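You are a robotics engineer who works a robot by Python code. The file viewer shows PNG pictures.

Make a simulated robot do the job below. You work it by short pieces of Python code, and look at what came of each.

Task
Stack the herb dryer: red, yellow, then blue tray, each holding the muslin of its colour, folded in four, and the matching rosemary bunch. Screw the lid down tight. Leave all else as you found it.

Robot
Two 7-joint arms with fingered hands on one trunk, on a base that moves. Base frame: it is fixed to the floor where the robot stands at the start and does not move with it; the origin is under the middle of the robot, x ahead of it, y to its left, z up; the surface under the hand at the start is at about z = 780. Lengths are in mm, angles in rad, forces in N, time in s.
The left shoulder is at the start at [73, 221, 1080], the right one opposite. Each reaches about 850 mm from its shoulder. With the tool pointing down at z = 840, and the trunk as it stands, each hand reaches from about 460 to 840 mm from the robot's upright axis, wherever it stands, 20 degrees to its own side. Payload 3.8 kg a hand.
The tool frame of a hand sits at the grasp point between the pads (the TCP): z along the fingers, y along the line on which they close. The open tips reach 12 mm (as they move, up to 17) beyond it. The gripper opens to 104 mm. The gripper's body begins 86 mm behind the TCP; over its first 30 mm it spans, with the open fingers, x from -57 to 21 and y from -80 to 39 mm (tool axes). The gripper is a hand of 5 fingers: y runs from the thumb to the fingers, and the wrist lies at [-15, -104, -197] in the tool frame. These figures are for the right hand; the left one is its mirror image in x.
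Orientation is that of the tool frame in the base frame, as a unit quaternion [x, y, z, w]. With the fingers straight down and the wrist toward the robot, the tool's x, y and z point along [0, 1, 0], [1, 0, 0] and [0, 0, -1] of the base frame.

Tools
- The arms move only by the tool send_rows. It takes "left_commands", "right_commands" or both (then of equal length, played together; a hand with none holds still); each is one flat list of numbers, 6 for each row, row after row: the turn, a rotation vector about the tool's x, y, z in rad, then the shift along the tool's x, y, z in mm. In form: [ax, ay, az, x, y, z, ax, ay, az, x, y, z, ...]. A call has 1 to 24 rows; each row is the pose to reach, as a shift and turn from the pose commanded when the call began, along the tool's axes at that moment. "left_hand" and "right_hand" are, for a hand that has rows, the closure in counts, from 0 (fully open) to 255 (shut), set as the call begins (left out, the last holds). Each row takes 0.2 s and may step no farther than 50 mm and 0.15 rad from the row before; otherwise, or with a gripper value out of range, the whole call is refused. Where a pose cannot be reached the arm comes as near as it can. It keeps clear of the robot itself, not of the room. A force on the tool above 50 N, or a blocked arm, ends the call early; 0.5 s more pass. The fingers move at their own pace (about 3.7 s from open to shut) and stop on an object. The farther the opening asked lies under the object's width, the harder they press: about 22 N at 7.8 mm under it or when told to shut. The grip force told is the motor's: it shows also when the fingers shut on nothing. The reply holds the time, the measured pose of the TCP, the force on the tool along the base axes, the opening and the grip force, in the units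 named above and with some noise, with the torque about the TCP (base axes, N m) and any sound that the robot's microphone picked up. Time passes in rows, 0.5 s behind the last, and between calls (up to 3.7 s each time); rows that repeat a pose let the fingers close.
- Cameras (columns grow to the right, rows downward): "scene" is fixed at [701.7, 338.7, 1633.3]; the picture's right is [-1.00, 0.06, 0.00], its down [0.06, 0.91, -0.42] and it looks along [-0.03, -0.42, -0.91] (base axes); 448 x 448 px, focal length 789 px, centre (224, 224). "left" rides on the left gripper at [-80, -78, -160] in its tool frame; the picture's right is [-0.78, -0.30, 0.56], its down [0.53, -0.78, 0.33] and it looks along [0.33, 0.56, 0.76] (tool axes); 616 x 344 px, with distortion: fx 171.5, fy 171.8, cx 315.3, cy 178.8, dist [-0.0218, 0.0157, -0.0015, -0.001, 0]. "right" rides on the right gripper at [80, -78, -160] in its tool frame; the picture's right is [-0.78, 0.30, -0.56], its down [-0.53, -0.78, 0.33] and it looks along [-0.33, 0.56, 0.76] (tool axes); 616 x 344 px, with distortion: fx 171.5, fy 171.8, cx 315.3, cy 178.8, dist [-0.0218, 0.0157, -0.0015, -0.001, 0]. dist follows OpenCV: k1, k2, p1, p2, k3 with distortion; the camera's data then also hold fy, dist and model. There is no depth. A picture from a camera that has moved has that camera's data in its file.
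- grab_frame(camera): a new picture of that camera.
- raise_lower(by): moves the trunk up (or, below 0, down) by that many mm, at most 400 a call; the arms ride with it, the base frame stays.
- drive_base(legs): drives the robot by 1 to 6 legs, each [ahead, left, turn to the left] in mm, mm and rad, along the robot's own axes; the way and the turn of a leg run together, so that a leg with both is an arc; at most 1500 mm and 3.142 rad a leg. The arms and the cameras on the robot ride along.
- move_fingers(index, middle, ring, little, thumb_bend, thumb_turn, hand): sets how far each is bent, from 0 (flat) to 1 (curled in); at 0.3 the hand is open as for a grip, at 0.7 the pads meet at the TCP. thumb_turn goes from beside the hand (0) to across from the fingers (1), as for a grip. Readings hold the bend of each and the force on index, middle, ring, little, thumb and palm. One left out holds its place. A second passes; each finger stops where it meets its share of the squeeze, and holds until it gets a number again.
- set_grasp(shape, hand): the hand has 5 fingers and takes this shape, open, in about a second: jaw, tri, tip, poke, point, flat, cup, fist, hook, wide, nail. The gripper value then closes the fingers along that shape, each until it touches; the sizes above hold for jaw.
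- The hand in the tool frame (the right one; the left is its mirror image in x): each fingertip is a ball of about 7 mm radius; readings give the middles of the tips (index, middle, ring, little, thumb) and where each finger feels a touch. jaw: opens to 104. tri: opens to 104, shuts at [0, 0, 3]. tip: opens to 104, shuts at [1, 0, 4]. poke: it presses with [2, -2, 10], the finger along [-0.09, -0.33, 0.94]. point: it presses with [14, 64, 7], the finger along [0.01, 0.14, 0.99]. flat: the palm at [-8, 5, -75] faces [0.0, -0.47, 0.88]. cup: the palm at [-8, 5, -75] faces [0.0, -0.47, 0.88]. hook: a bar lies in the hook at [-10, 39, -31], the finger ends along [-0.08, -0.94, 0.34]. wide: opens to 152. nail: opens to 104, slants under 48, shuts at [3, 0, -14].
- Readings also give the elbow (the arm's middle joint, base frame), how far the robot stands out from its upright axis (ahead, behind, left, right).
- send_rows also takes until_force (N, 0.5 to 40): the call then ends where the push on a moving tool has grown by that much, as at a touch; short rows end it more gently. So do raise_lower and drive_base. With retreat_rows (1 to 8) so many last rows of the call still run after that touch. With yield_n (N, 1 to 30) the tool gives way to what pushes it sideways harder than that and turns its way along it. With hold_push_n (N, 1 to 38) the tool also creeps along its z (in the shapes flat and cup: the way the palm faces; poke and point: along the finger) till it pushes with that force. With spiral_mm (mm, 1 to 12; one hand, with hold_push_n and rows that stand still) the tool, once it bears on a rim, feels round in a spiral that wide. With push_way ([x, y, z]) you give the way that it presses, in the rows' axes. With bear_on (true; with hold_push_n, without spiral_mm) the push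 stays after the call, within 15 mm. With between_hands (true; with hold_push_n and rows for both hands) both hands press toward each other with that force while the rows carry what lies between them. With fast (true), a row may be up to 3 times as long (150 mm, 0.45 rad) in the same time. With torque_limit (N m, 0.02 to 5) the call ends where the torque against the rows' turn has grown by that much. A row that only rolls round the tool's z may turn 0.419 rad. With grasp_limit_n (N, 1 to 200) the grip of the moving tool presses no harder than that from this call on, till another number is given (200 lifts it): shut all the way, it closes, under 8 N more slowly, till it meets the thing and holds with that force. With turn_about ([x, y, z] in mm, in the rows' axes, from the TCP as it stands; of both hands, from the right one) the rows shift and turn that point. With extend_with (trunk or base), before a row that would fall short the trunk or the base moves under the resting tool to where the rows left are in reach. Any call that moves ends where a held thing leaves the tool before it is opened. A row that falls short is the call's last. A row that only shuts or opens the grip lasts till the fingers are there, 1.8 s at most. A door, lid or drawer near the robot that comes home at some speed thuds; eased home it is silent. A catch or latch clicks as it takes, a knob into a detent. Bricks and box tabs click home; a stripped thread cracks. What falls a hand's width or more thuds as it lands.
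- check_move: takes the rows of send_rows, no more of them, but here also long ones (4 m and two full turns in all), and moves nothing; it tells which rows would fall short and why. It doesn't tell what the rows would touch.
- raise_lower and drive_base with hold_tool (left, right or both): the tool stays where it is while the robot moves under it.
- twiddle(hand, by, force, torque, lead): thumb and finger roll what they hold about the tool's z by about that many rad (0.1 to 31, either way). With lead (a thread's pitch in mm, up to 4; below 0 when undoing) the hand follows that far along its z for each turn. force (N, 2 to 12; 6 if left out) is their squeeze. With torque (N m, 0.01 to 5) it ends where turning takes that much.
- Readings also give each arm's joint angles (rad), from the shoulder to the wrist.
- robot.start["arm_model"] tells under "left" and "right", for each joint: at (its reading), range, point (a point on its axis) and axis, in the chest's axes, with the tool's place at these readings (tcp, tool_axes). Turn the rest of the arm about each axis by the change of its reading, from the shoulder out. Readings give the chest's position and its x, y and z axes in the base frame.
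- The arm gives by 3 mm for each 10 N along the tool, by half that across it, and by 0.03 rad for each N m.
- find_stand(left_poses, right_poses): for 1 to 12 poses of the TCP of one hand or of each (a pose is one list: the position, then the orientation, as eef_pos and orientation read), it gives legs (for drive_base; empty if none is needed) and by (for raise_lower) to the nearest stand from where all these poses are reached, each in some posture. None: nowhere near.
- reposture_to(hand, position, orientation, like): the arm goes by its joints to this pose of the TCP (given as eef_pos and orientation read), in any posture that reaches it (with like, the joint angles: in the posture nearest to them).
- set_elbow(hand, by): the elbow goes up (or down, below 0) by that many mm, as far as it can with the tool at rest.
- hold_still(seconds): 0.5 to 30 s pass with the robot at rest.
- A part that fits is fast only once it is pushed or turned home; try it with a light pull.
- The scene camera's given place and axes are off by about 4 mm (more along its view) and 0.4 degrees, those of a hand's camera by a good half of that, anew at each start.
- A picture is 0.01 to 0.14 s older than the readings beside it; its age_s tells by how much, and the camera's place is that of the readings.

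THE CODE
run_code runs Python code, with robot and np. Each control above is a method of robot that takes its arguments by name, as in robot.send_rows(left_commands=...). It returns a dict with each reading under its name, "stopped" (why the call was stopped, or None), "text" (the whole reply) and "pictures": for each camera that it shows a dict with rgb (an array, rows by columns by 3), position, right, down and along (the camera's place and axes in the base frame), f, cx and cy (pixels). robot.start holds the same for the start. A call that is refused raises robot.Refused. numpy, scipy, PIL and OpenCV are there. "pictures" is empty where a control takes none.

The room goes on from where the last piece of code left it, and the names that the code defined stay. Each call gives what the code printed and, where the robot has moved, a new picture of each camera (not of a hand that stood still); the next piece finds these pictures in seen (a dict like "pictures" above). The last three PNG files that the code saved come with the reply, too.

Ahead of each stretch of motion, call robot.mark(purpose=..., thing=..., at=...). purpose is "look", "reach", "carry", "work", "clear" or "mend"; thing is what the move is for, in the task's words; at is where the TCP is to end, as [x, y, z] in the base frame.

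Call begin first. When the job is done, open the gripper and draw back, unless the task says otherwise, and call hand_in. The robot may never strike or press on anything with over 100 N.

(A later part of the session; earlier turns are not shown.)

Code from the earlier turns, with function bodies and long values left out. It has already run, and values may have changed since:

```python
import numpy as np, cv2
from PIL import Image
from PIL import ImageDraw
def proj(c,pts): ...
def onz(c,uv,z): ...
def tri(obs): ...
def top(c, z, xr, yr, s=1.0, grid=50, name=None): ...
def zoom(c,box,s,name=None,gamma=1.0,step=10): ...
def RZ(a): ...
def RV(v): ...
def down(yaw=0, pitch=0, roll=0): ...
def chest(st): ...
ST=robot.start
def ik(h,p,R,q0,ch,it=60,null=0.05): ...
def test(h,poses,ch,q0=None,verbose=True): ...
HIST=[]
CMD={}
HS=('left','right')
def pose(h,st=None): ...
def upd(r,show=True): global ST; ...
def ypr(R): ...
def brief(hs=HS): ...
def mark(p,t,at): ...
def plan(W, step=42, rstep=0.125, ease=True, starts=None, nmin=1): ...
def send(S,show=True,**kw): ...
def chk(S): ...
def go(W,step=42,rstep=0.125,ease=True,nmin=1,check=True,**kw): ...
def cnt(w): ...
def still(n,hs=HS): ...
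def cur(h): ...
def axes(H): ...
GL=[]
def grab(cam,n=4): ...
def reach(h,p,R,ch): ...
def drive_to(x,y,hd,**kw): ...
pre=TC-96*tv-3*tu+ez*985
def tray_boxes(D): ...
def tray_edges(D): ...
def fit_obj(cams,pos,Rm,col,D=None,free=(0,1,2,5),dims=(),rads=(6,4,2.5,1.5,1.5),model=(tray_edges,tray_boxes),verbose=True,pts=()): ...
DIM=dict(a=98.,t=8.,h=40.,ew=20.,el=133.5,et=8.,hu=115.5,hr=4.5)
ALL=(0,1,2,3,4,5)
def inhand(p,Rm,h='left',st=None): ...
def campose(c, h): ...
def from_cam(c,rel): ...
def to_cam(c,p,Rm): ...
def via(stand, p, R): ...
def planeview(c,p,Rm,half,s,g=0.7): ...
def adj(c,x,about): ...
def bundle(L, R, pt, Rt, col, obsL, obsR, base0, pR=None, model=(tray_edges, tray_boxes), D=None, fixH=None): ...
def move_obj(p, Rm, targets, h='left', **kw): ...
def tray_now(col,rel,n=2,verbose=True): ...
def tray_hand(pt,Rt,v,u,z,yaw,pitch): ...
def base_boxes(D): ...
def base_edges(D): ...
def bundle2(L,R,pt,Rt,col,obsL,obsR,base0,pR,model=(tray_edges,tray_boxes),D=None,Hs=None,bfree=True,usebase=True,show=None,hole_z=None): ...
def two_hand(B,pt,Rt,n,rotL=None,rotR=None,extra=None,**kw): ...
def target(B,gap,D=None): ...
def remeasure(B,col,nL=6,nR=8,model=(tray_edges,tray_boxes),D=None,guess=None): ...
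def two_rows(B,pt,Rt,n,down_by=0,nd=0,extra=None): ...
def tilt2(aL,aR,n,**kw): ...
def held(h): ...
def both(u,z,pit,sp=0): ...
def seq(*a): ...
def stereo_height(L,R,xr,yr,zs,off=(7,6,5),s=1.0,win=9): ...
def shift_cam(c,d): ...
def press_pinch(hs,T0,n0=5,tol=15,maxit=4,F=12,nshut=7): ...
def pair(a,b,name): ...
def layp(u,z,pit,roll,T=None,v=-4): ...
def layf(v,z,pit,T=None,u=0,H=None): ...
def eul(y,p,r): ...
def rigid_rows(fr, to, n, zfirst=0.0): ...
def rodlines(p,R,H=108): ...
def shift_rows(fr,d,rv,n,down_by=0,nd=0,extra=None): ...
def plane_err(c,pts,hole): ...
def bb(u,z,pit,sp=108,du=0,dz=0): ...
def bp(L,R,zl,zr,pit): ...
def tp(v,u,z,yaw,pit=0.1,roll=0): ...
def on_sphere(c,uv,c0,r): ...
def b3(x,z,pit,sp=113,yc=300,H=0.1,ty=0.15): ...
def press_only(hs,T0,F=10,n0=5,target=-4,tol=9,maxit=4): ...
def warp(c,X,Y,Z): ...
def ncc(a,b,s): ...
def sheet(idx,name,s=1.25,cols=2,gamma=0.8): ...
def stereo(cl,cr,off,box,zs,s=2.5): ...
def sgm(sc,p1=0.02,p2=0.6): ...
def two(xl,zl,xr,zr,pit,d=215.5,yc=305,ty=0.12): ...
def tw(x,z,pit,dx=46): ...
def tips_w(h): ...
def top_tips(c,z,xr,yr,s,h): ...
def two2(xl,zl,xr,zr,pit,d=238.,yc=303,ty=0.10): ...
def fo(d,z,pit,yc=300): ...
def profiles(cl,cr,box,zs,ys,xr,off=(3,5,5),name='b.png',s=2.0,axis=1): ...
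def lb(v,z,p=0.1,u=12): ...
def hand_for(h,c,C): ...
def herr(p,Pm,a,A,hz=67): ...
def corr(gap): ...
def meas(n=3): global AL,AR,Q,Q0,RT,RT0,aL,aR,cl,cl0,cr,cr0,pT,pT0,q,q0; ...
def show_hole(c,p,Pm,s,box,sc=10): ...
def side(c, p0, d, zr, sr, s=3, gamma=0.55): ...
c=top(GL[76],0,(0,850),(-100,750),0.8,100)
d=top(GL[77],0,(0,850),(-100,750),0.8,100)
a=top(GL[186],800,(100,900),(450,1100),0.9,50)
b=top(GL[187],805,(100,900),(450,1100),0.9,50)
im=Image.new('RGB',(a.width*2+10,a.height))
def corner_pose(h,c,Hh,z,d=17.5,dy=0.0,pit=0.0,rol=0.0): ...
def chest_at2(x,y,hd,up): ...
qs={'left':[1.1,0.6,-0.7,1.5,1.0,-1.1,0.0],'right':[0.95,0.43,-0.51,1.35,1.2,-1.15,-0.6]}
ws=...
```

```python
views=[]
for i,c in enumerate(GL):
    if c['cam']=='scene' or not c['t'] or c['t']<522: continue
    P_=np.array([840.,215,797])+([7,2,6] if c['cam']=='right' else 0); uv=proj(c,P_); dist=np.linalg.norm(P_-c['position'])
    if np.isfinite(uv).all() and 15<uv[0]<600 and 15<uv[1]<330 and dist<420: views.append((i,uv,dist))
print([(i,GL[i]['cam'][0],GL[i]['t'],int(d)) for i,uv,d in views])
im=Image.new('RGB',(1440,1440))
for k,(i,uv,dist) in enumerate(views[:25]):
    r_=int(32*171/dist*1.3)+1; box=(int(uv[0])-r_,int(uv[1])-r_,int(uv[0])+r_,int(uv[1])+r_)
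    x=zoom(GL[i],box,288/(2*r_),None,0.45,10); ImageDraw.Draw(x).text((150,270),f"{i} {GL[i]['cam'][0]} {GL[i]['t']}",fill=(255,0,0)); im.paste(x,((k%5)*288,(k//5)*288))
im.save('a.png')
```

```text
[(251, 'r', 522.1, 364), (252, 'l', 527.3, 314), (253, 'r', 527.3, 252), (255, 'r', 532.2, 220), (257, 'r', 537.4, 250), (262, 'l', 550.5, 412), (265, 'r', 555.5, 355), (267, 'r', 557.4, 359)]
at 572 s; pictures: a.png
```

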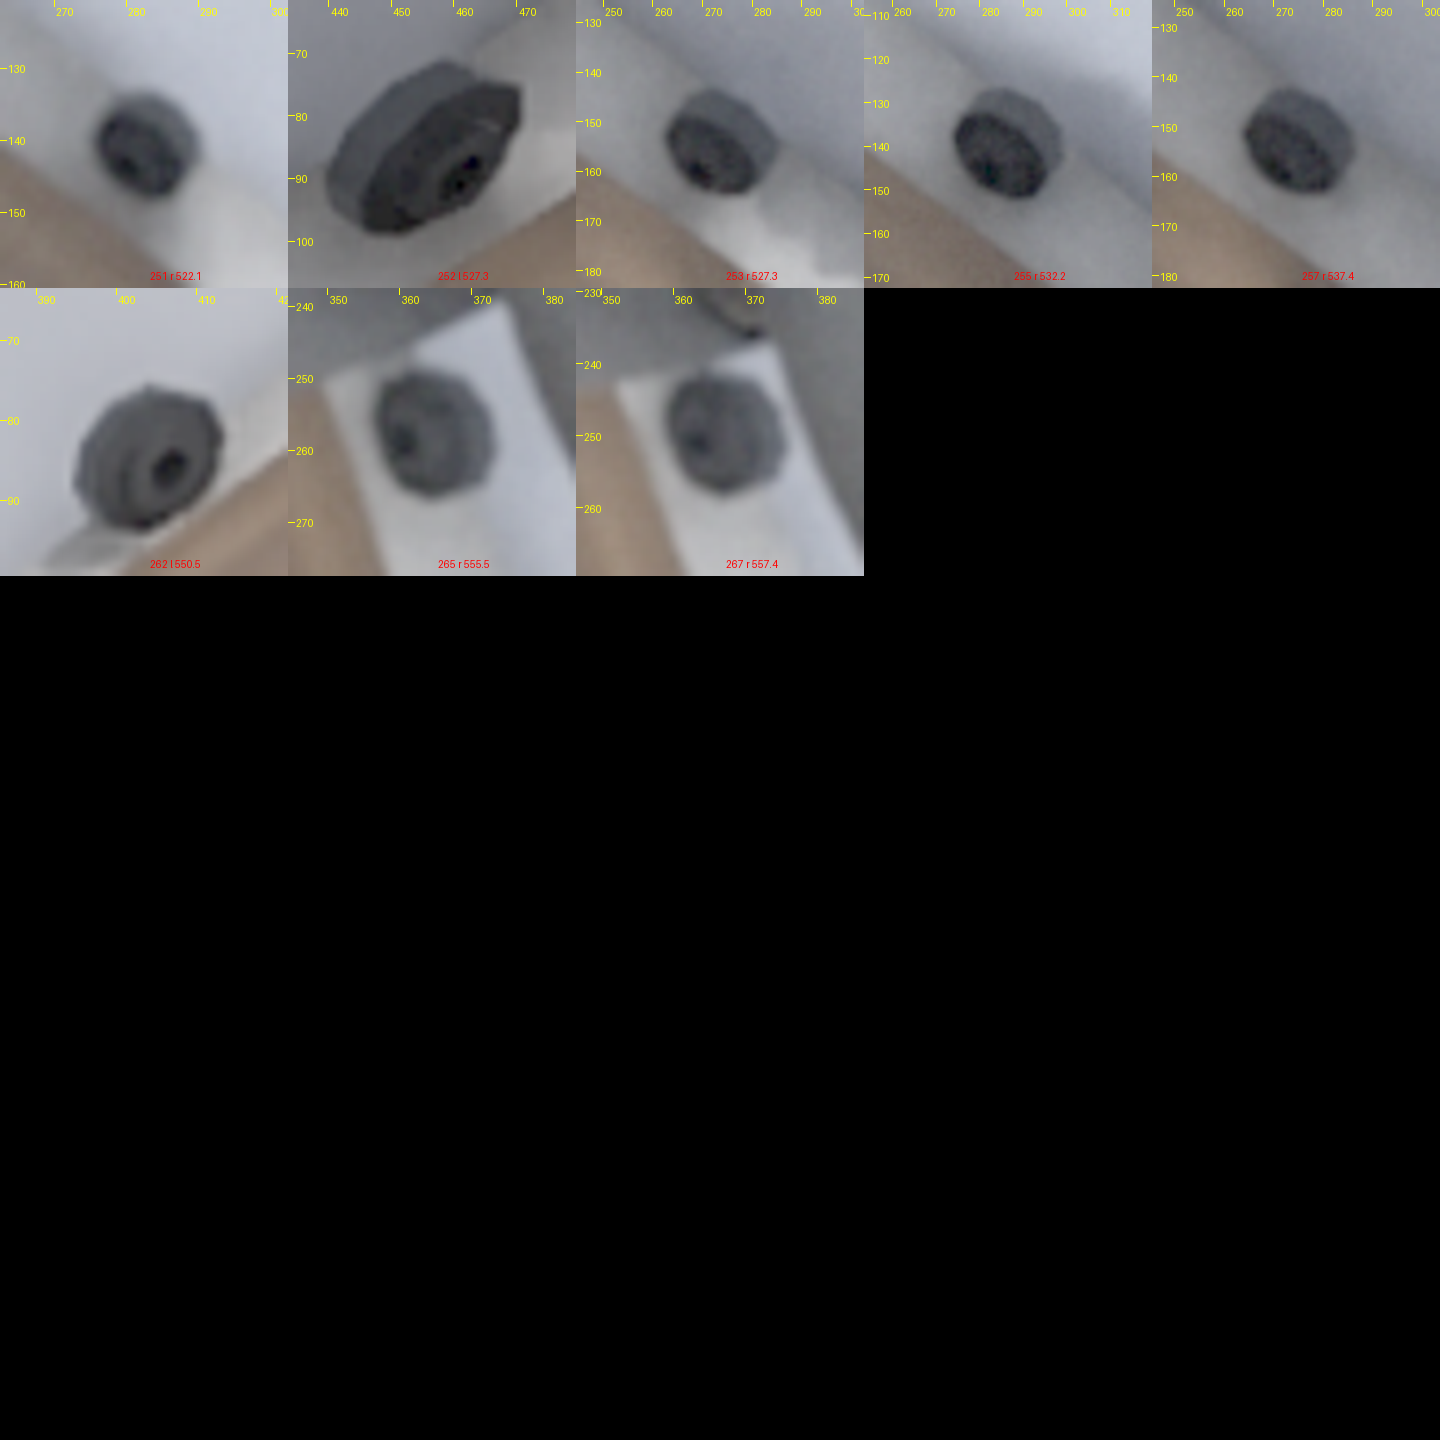

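```python
print(ST.keys())
print(brief(ST) if False else '')
print(CMD)
```

```text
dict_keys(['stopped', 'text', 'clock', 'left_eef_pos', 'left_orientation', 'left_wrist_force', 'left_torque', 'left_grip_width', 'left_finger_force', 'left_shape', 'left_bend', 'left_finger forces', 'left_fingertips', 'left_touch', 'left_joint angles', 'left_elbow', 'right_eef_pos', 'right_orientation', 'right_wrist_force', 'right_torque', 'right_grip_width', 'right_finger_force', 'right_shape', 'right_bend', 'right_finger forces', 'right_fingertips', 'right_touch', 'right_joint angles', 'right_elbow', "left joints allow a turn about the tool's z of", "right joints allow a turn about the tool's z of", 'trunk travel left (down, up)', 'robot x, y, heading', 'stands out', 'chest position', 'chest axes', 'stops so far', 'stopped in row 9 (left hand)', 'pictures'])

{}
at 572 s; pictures: none, as the robot has not moved
```

```python
import dis
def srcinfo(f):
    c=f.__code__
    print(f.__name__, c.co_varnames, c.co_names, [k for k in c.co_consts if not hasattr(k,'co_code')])
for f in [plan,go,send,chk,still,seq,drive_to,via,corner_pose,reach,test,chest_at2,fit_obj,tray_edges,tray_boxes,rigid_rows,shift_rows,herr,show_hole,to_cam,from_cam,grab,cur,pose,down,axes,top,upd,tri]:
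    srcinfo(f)
print(ST['text'])
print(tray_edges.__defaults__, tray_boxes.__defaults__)
print(DIM, ALL, HS)
```

```text
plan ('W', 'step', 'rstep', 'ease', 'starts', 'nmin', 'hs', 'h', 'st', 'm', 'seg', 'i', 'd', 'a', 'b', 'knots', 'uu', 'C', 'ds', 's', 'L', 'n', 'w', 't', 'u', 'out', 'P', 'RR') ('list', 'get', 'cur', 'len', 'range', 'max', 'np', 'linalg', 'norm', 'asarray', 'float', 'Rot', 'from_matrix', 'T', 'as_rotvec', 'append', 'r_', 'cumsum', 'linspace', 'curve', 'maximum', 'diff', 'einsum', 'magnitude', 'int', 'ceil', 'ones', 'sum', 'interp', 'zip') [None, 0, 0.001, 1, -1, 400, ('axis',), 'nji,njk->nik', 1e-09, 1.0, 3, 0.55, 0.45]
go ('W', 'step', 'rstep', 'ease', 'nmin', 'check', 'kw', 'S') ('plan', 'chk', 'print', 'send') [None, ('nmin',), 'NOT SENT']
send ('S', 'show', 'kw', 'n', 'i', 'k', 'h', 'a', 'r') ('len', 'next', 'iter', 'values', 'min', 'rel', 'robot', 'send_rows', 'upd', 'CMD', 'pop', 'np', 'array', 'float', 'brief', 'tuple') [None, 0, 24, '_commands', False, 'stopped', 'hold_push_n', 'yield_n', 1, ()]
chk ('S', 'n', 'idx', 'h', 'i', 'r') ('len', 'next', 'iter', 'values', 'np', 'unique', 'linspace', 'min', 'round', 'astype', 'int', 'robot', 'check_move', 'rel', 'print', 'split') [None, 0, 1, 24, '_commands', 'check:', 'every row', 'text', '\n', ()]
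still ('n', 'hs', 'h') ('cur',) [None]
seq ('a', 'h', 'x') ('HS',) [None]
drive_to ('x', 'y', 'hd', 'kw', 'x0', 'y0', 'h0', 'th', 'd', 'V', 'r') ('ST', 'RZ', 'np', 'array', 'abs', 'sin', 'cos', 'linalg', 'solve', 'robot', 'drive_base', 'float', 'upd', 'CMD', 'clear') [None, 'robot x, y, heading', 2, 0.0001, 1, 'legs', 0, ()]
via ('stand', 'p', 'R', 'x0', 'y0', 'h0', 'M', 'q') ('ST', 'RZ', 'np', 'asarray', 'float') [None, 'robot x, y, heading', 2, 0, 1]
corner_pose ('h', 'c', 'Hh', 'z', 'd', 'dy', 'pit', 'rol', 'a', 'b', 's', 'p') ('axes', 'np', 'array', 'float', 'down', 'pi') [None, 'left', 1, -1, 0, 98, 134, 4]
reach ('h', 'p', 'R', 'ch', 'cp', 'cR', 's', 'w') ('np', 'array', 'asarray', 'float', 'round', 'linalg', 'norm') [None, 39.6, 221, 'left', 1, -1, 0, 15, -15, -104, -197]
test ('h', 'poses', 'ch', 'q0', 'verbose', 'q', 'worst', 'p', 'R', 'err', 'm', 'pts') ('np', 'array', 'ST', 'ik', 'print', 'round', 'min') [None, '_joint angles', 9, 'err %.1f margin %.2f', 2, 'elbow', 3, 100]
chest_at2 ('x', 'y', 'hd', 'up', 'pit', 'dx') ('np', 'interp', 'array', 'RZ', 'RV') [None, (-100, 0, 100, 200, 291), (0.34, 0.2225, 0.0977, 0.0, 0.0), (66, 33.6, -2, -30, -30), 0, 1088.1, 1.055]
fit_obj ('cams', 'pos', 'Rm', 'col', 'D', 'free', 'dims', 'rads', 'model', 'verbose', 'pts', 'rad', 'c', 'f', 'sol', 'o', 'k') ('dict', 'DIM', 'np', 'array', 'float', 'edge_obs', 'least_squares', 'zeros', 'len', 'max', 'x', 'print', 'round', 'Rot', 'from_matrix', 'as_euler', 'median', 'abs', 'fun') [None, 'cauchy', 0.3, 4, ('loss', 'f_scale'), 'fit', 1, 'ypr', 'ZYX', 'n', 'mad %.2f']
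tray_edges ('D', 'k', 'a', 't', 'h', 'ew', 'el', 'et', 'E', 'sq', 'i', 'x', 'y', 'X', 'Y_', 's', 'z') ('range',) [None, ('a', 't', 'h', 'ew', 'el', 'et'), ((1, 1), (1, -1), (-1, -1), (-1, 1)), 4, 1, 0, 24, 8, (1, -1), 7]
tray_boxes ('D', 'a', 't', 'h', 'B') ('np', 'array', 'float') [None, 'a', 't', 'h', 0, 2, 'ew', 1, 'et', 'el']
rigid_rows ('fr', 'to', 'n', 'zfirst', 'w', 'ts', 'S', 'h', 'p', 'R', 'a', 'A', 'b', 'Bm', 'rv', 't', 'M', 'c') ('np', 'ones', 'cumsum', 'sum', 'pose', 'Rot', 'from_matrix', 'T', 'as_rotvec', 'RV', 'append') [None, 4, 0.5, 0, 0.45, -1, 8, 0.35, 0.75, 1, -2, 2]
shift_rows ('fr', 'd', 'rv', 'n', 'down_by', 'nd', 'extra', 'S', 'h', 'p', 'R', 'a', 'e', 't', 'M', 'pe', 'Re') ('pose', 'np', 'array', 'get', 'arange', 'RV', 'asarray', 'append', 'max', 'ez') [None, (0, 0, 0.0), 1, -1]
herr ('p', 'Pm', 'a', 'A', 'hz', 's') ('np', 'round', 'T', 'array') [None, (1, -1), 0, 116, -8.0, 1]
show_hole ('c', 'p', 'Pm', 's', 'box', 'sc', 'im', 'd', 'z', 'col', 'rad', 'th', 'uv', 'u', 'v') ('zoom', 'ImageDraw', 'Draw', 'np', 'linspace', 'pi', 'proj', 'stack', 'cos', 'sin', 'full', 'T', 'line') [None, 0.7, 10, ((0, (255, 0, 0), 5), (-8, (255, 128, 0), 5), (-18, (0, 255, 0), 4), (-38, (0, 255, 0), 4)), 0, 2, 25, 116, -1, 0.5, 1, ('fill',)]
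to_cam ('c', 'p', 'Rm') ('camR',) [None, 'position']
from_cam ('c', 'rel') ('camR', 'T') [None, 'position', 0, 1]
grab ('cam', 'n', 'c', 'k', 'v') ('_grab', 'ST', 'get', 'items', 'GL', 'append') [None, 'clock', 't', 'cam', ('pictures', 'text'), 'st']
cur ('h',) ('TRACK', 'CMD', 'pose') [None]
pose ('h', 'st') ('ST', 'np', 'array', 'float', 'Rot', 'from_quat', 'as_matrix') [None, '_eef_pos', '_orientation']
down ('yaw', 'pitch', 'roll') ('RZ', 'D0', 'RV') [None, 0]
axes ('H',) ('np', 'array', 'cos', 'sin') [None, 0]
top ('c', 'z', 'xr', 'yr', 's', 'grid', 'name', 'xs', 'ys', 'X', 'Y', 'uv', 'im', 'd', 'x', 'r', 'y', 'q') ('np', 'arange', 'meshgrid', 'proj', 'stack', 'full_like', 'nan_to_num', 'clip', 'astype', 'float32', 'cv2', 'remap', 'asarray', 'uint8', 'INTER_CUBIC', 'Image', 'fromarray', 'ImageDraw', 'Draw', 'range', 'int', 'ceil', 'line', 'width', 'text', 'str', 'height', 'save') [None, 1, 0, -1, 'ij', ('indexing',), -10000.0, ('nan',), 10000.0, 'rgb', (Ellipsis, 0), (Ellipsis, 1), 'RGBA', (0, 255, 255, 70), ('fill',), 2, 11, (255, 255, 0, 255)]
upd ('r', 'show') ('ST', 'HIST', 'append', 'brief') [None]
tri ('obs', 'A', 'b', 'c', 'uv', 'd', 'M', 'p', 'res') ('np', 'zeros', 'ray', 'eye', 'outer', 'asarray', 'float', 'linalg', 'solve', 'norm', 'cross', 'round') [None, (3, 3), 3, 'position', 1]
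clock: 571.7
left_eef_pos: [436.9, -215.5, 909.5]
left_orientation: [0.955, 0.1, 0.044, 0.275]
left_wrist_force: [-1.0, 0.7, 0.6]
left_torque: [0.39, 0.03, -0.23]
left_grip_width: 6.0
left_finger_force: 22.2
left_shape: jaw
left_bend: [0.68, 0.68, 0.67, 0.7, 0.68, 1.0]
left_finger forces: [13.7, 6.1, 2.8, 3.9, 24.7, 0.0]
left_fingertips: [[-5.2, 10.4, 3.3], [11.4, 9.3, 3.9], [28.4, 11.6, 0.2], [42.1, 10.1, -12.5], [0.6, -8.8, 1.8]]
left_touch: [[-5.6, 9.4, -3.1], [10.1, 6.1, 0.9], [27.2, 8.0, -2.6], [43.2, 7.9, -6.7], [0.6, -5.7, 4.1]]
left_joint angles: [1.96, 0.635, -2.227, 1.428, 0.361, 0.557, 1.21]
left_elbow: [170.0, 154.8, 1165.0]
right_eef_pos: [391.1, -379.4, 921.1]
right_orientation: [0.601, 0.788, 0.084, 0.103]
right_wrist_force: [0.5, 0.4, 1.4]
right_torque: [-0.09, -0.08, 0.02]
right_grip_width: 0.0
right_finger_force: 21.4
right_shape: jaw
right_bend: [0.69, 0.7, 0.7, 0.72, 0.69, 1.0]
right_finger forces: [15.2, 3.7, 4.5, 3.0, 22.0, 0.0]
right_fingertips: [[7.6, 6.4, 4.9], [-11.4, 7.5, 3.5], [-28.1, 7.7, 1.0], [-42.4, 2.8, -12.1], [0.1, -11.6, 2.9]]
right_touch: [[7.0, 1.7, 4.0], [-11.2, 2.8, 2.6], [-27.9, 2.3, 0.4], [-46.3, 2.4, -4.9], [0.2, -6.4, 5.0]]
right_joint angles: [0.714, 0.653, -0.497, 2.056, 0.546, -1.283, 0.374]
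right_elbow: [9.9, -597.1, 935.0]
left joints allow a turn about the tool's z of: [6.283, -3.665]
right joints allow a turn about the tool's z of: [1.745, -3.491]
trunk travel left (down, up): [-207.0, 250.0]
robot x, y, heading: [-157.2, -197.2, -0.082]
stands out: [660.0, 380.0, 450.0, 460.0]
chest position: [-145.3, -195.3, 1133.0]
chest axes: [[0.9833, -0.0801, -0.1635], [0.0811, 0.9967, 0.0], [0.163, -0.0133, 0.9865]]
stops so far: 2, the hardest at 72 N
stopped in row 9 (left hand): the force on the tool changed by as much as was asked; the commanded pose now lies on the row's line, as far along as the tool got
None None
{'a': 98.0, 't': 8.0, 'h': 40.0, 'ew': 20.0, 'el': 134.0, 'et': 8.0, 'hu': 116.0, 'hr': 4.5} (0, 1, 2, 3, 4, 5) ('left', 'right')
at 572 s; pictures: none, as the robot has not moved
```

```python
LS=(5,310,0.4)
lidL=np.array([684,407.3,810.5]); lidR=np.array([691,407,819.5]); HL=0.105
pl,Rl=pose('left'); pr,Rr=pose('right')
hl=corner_pose('left',lidL,HL,1000); hr=corner_pose('right',lidR,HL,1000)
print(hl[0],ypr(hl[1]),hr[0],ypr(hr[1]))
vl=via(LS,*hl); vr=via(LS,*hr)
print(vl[0],ypr(vl[1]),vr[0],ypr(vr[1]))
Wt={'left':[(pl+[0,0,45],Rl),(pl+[0,0,85],Rl),(np.array([425,-235,1010.]),down(-0.5,0.25,0)),(np.array([420,-250,1010.]),vl[1])],
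    'right':[(pr+[0,0,45],Rr),(pr+[0,-5,80],Rr),(np.array([385,-460,1010.]),down(0.35,0.1,0)),(np.array([376,-542,1010.]),vr[1])]}
CMD.clear()
St=plan(Wt)
print(len(St['left']))
print(chk(St))
for a,b in zip(St['left'],St['right']): print(a[0].round(),ypr(a[1]),b[0].round(),ypr(b[1]))
```

```text
[ 591.73331353  514.72140647 1000.        ] [ 0.89 -0.    0.  ] [ 783.26668647  299.57859353 1000.        ] [ 0.89 -0.    0.  ]
[ 457.58561386 -287.78412924 1000.        ] [ 0.408 -0.     0.   ] [ 527.56757829 -567.2013577  1000.        ] [ 0.408 -0.     0.   ]
18
check: every row is in reach
True
[ 437. -216.  932.] [-1.372  0.564  0.034] [ 391. -379.  944.] [ 0.276  0.259 -0.064]
[ 437. -216.  973.] [-1.372  0.564  0.034] [ 391. -381.  983.] [ 0.276  0.259 -0.064]
[ 437. -216.  997.] [-1.309  0.545  0.022] [ 391. -388. 1003.] [ 0.281  0.248 -0.06 ]
[ 436. -217. 1001.] [-1.183  0.504  0.002] [ 391. -396. 1005.] [ 0.29   0.227 -0.051]
[ 434. -219. 1004.] [-1.061  0.462 -0.012] [ 390. -406. 1007.] [ 0.3    0.205 -0.043]
[ 432. -223. 1007.] [-0.941  0.418 -0.02 ] [ 389. -416. 1008.] [ 0.31   0.183 -0.035]
[ 430. -226. 1008.] [-0.825  0.374 -0.023] [ 388. -428. 1009.] [ 0.32   0.161 -0.026]
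[ 428. -230. 1009.] [-0.71  0.33 -0.02] [ 387. -439. 1010.] [ 0.33   0.14  -0.017]
[ 426. -233. 1010.] [-0.597  0.287 -0.011] [ 386. -451. 1010.] [ 0.341  0.118 -0.008]
[ 425. -235. 1010.] [-0.483  0.246 -0.002] [ 385. -461. 1010.] [ 0.351  0.098 -0.   ]
[ 424. -238. 1010.] [-0.361  0.214 -0.015] [ 384. -472. 1010.] [ 0.359  0.085 -0.   ]
[ 423. -240. 1010.] [-0.24   0.181 -0.024] [ 383. -483. 1010.] [ 0.366  0.072 -0.001]
[ 422. -242. 1010.] [-0.12   0.147 -0.028] [ 382. -493. 1010.] [ 0.374  0.059 -0.001]
[ 422. -244. 1010.] [-0.001  0.113 -0.029] [ 380. -504. 1010.] [ 0.382  0.045 -0.001]
[ 421. -246. 1010.] [ 0.117  0.079 -0.025] [ 379. -515. 1010.] [ 0.39   0.032 -0.001]
[ 420. -248. 1010.] [ 0.236  0.046 -0.018] [ 378. -526. 1010.] [ 0.397  0.019 -0.   ]
[ 420. -249. 1010.] [ 0.355  0.014 -0.006] [ 377. -537. 1010.] [ 0.405  0.006 -0.   ]
[ 420. -250. 1010.] [ 0.408 -0.     0.   ] [ 376. -542. 1010.] [ 0.408 -0.     0.   ]
at 572 s; pictures: scene
```

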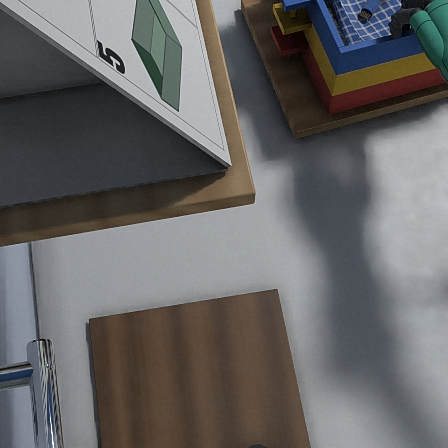

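```python
mark('clear','blue tray',[420,-250,1010])
r=send(still(2),left_hand=cnt(31),right_hand=cnt(31))
print(ST['left_finger forces'],ST['right_finger forces'],ST['left_grip_width'],ST['right_grip_width'])
if max(ST['left_finger forces'])<1 and max(ST['right_finger forces'])<1:
    pl,Rl=cur('left'); pr,Rr=cur('right')
    pre={'left':[(pl+[0,0,z],Rl) for z in (8,22,42)],'right':[(pr+[0,0,z],Rr) for z in (8,22,42)]}
    St2=seq(pre,{h:St[h][1:] for h in HS})
    r=send(St2)
    print(r['stopped'])
```

```text
t 573.5 stopped: None base [-157.2, -197.2, -0.082]
  l [ 437.2 -215.5  909.1] [-1.372  0.564  0.034] F [0.2, 0.5, 1.0] T [0.11, 0.02, -0.07] w 30.4 g 0.0 [0.0, 0.1, 0.1, 0.0, 0.0, 0.0] el [170.9, 155.1, 1163.9]
  r [ 391.2 -379.4  920.6] [ 0.274  0.261 -0.059] F [-0.3, -0.3, 0.0] T [0.04, -0.05, 0.01] w 30.2 g 0.1 [0.0, 0.0, 0.0, 0.0, 0.0, 0.0] el [9.1, -597.1, 935.0]
  >> left joints allow a turn about the tool's z of: [6.283, -3.665]
  >> right joints allow a turn about the tool's z of: [1.745, -3.491]
  >> stops so far: 2, the hardest at 72 N
[0.0, 0.1, 0.1, 0.0, 0.0, 0.0] [0.0, 0.0, 0.0, 0.0, 0.0, 0.0] 30.4 30.2
Traceback (most recent call last):
  File "code225", line 8, in <module>
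    r=send(St2)
  File "code14", line 41, in send
    k=min(24,n-i); a={h+'_commands':rel(h,S[h][i:i+k]) for h in S}
                                    ~~~^^^^^^^^^^^^^^^
  File "code14", line 36, in rel
    for p,R in seq: o+=list(Rot.from_matrix(R0.T@R).as_rotvec())+list(R0.T@(np.asarray(p,float)-p0))
        ^^^
ValueError: too many values to unpack (expected 2)
at 574 s; pictures: scene, right, left
```

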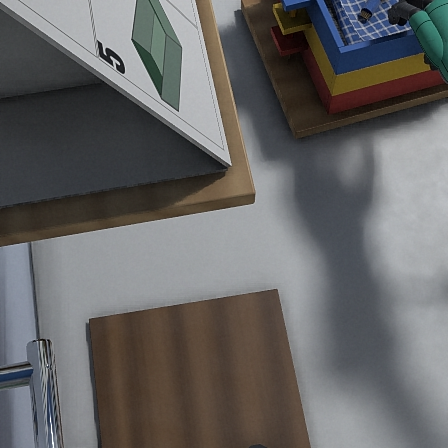

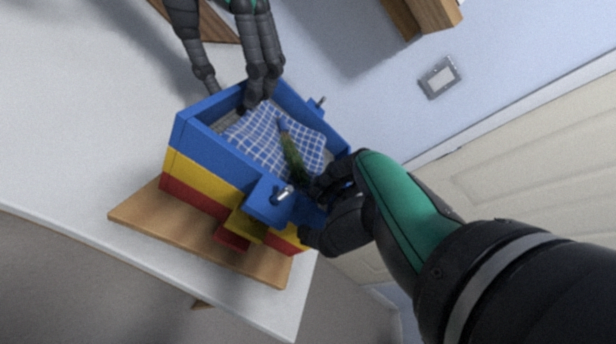

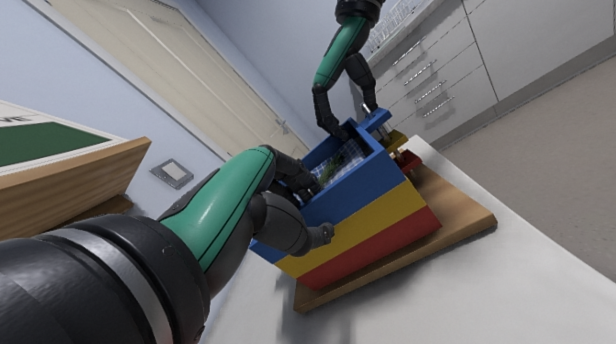

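```python
def cat(*A): return {h:[x for a in A for x in a[h]] for h in A[0]}
St2=cat(pre,{h:St[h][1:] for h in HS})
r=send(St2)
print(r['stopped'])
```

```text
t 578.6 stopped: None base [-157.2, -197.2, -0.082]
  l [ 421.6 -248.9 1010.7] [ 0.406 -0.006 -0.002] F [0.1, 1.0, 1.0] T [-0.14, 0.04, -0.09] w 30.4 g 0.1 [0.0, 0.0, 0.1, 0.0, 0.0, 0.0] el [167.0, 9.1, 1271.1]
  r [ 375.6 -541.9 1010.7] [ 0.406 -0.001  0.004] F [-0.6, 0.0, -0.1] T [0.0, -0.1, -0.03] w 30.2 g 0.0 [0.1, 0.0, 0.0, 0.1, 0.0, 0.0] el [28.0, -640.0, 1007.9]
  >> left joints allow a turn about the tool's z of: [2.618, -1.047]
  >> right joints allow a turn about the tool's z of: [2.967, -1.571]
  >> stops so far: 2, the hardest at 72 N
None
at 579 s; pictures: scene, right, left
```

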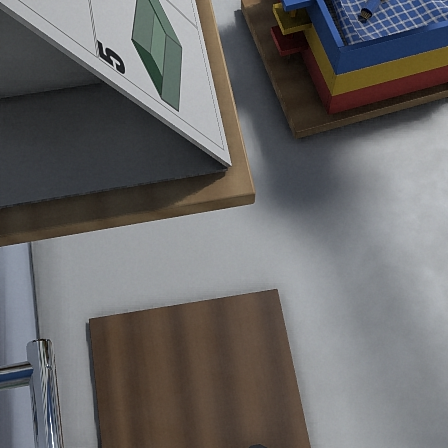

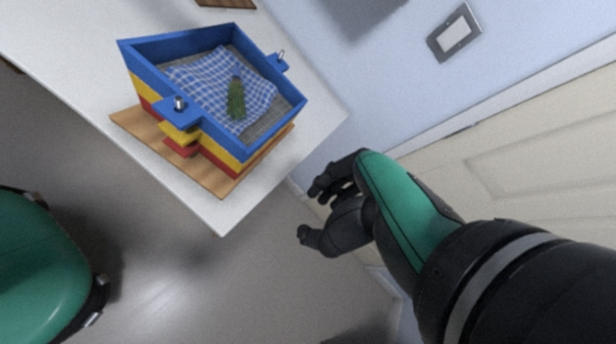

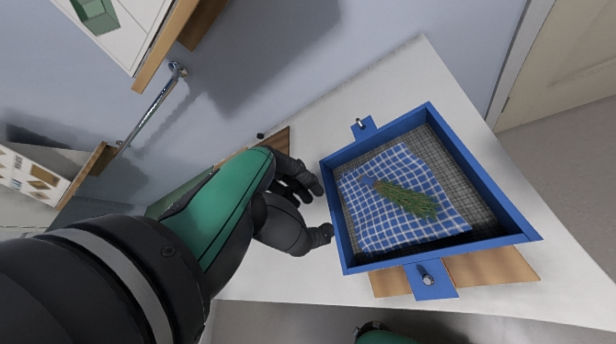

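```python
cl=grab('left'); cr=grab('right'); STK_L=cl; STK_R=cr
print(len(GL))
x0,y0,h0=ST['robot x, y, heading']
def arc_pts(x0,y0,h0,x,y,hd,n=10):
    th=hd-h0
    d=(RZ(-h0)@np.array([x-x0,y-y0,0]))[:2]
    V=lambda t:(np.array([[np.sin(t),-(1-np.cos(t))],[1-np.cos(t),np.sin(t)]])/t if abs(t)>1e-6 else np.eye(2))
    v=np.linalg.solve(V(th),d)
    o=[]
    for s in np.linspace(0,1,n+1):
        q=V(th*s)@v*s
        w=RZ(h0)@np.r_[q,0]
        o.append((x0+w[0],y0+w[1],h0+th*s))
    return o
for s in arc_pts(x0,y0,h0,*LS):
    M=RZ(s[2]-h0); b=np.array([s[0],s[1],0]); b0=np.array([x0,y0,0])
    print(np.round(s,2),'edge',round((250-0.11*s[1]-s[0])*0.994),[ (b+M@(pose(h)[0]-b0)).round() for h in HS])
zoom(cl,(300,80,560,320),4,'a.png')
```

```text
283
[-157.2  -197.2    -0.08] edge 426 [array([ 422., -249., 1011.]), array([ 376., -542., 1011.])]
[-130.19 -150.71   -0.03] edge 394 [array([ 450., -174., 1011.]), array([ 419., -469., 1011.])]
[-105.44 -102.98    0.01] edge 365 [array([ 476.,  -99., 1011.]), array([ 458., -395., 1011.])]
[-83.03 -54.11   0.06] edge 337 [array([ 497.,  -22., 1011.]), array([ 494., -318., 1011.])]
[-63.    -4.22   0.11] edge 312 [array([ 515.,   56., 1011.]), array([ 526., -240., 1011.])]
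[-45.39  46.58   0.16] edge 289 [array([ 529.,  135., 1011.]), array([ 554., -161., 1011.])]
[-30.25  98.17   0.21] edge 268 [array([ 539.,  214., 1011.]), array([ 579.,  -80., 1011.])]
[-17.62 150.43   0.26] edge 250 [array([ 546.,  293., 1011.]), array([ 599.,    2., 1011.])]
[ -7.52 203.23   0.3 ] edge 234 [array([ 548.,  373., 1011.]), array([ 616.,   84., 1011.])]
[  0.03 256.47   0.35] edge 220 [array([ 547.,  453., 1011.]), array([ 628.,  168., 1011.])]
[  5.  310.    0.4] edge 210 [array([ 542.,  532., 1011.]), array([ 637.,  252., 1011.])]
at 579 s; pictures: a.png
```

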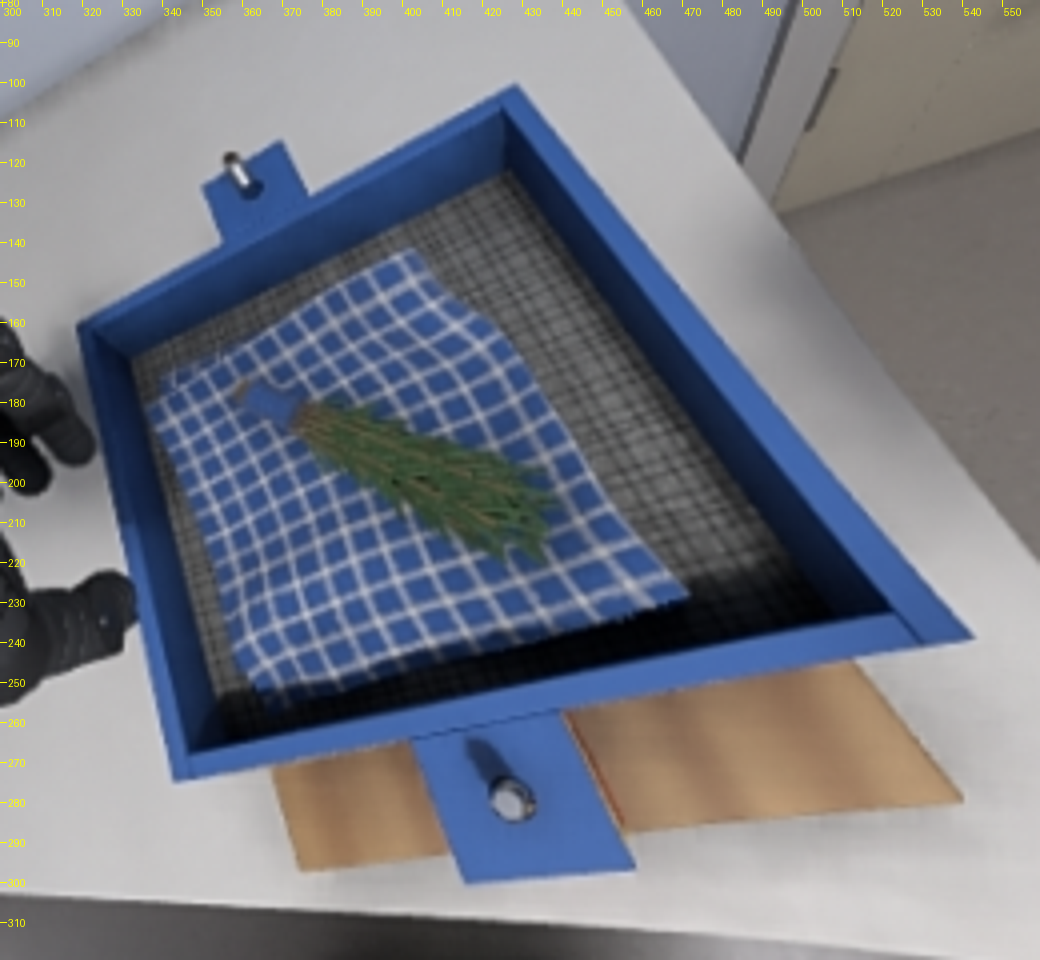

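```python
mark('reach','lid',[592,515,810])
r=drive_to(*LS)
cl=grab('left'); cr=grab('right')
```

```text
t 582.1 stopped: None base [-2.8, 310.8, 0.399]
  l [ 541.7  532.5 1009.7] [ 0.886 -0.006 -0.002] F [-0.2, 0.9, 0.8] T [-0.15, 0.02, -0.08] w 30.4 g 0.1 [0.1, 0.1, 0.1, 0.0, 0.1, 0.1] el [197.0, 644.0, 1271.1]
  r [ 636.6  251.6 1010.1] [ 0.887 -0.002 -0.001] F [-0.6, 0.1, 0.0] T [0.0, -0.1, -0.05] w 30.2 g 0.1 [0.0, 0.0, 0.0, 0.0, 0.1, 0.1] el [373.0, 2.9, 1007.1]
  >> stops so far: 2, the hardest at 72 N
at 582 s; pictures: scene, right, left
```

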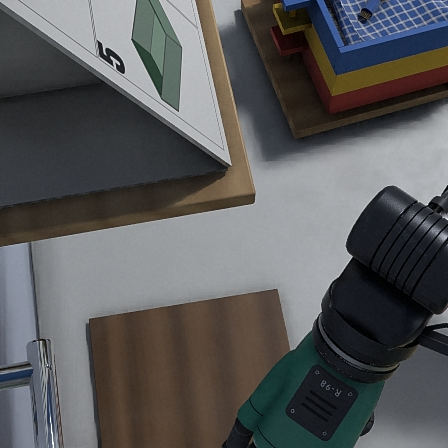

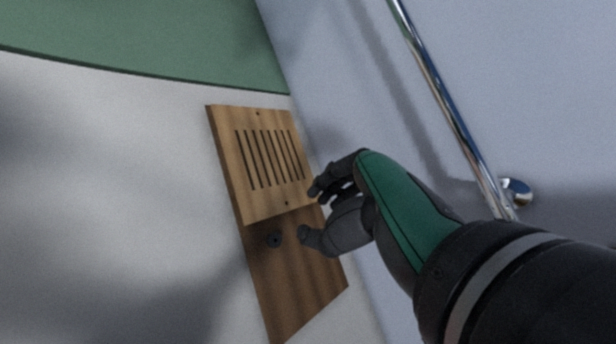

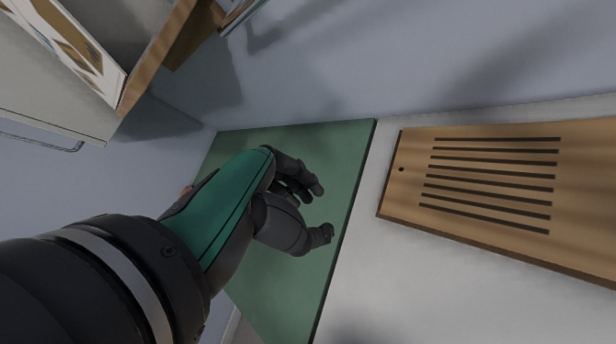

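```python
L1=cl; R1=cr
r=robot.raise_lower(by=-60); upd(r); CMD.clear()
L2=grab('left'); R2=grab('right')
zoom(L2,(340,90,616,344),4,'a.png'); zoom(R2,(170,60,400,300),4,'b.png')
```

```text
t 583.4 stopped: None base [-2.8, 310.6, 0.399]
  l [541.4 531.7 950.9] [ 0.887 -0.007 -0.005] F [-0.2, 0.7, 0.7] T [-0.11, -0.01, -0.07] w 30.4 g 0.0 [0.0, 0.0, 0.1, 0.0, 0.0, 0.0] el [243.1, 690.1, 1061.0]
  r [636.6 250.1 952.1] [0.886 0.002 0.001] F [-0.4, -0.2, -0.5] T [0.07, -0.08, -0.03] w 30.2 g 0.1 [0.0, 0.0, 0.0, 0.0, 0.1, 0.0] el [387.1, -3.9, 939.1]
  >> stops so far: 2, the hardest at 72 N
at 583 s; pictures: scene, right, left, a.png, b.png
```

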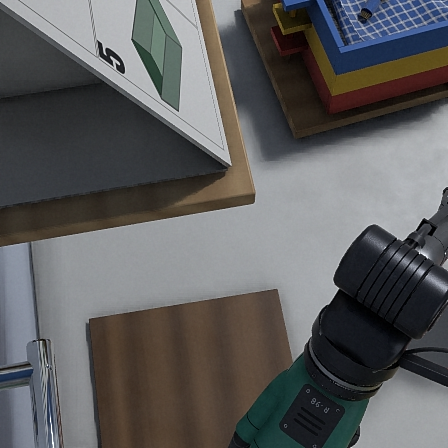

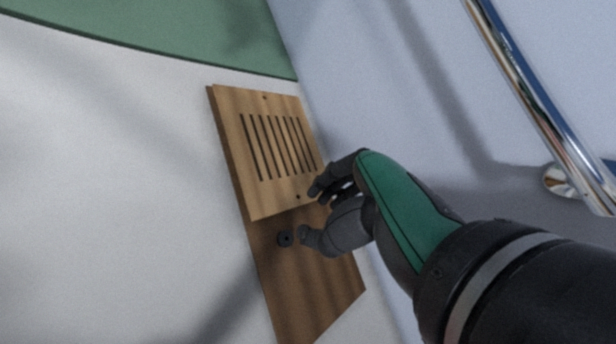

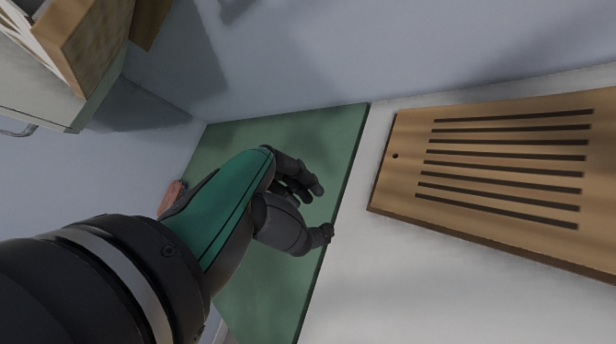

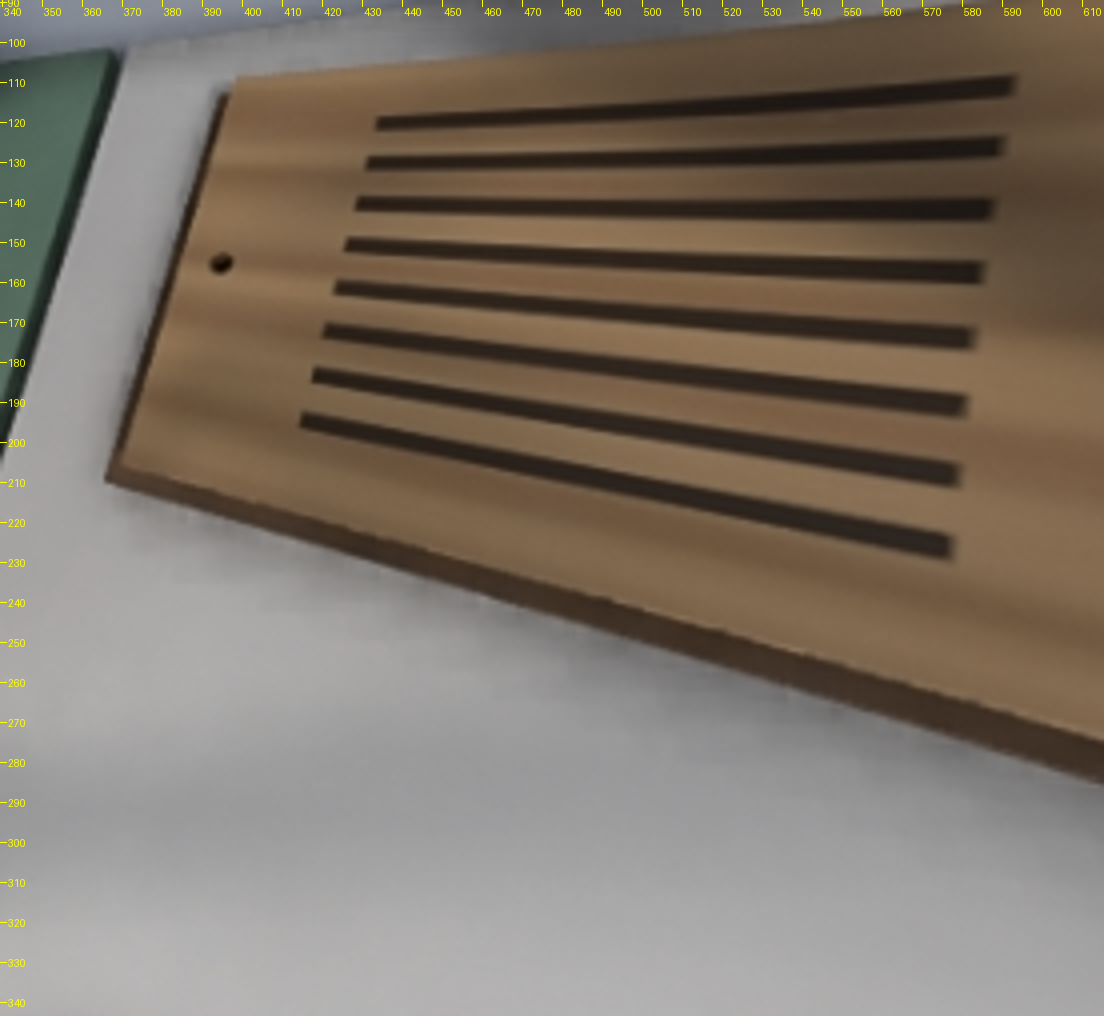

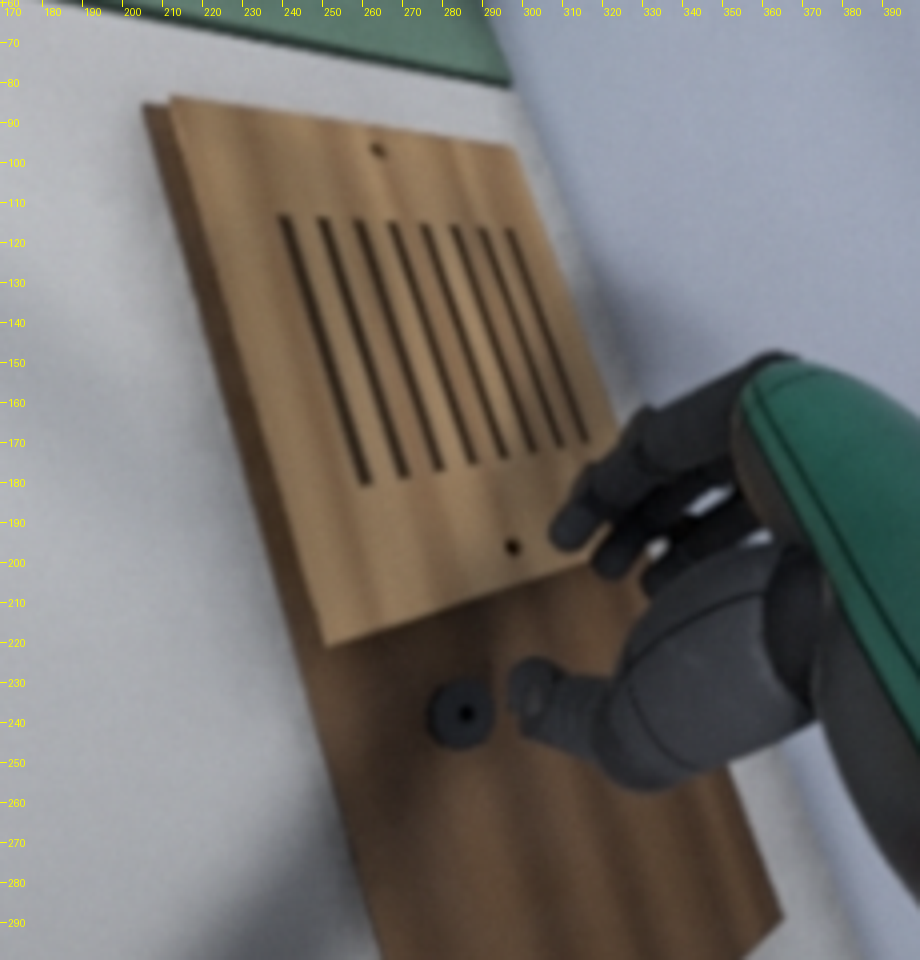

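```python
top(L2,810.5,(550,830),(240,580),2.5,20,'a.png'); top(R2,819.5,(550,830),(240,580),2.5,20,'b.png')
for c,z,uv in [(L1,810.5,(401.3,169.2)),(L2,810.5,(394.7,155.2))]: print(onz(c,uv,z))
print(tri([(L1,(401.3,169.2)),(L2,(394.7,155.2))]))
for uv in [(263.8,97),(297.7,196.3),(212,83.3),(297.8,96.3),(251,221)]: print(onz(R2,uv,819.5))
```

```text
[677.4150355  522.18282256 810.5       ]
[679.64870593 524.03221273 810.5       ]
(array([667.3, 513.9, 840.1]), array([0., 0.]))
[680.34604374 524.98745102 819.5       ]
[703.57755956 292.06592762 819.5       ]
[580.90125804 530.12122772 819.5       ]
[777.34123927 552.23169732 819.5       ]
[606.11437345 264.16791486 819.5       ]
at 583 s; pictures: a.png, b.png
```

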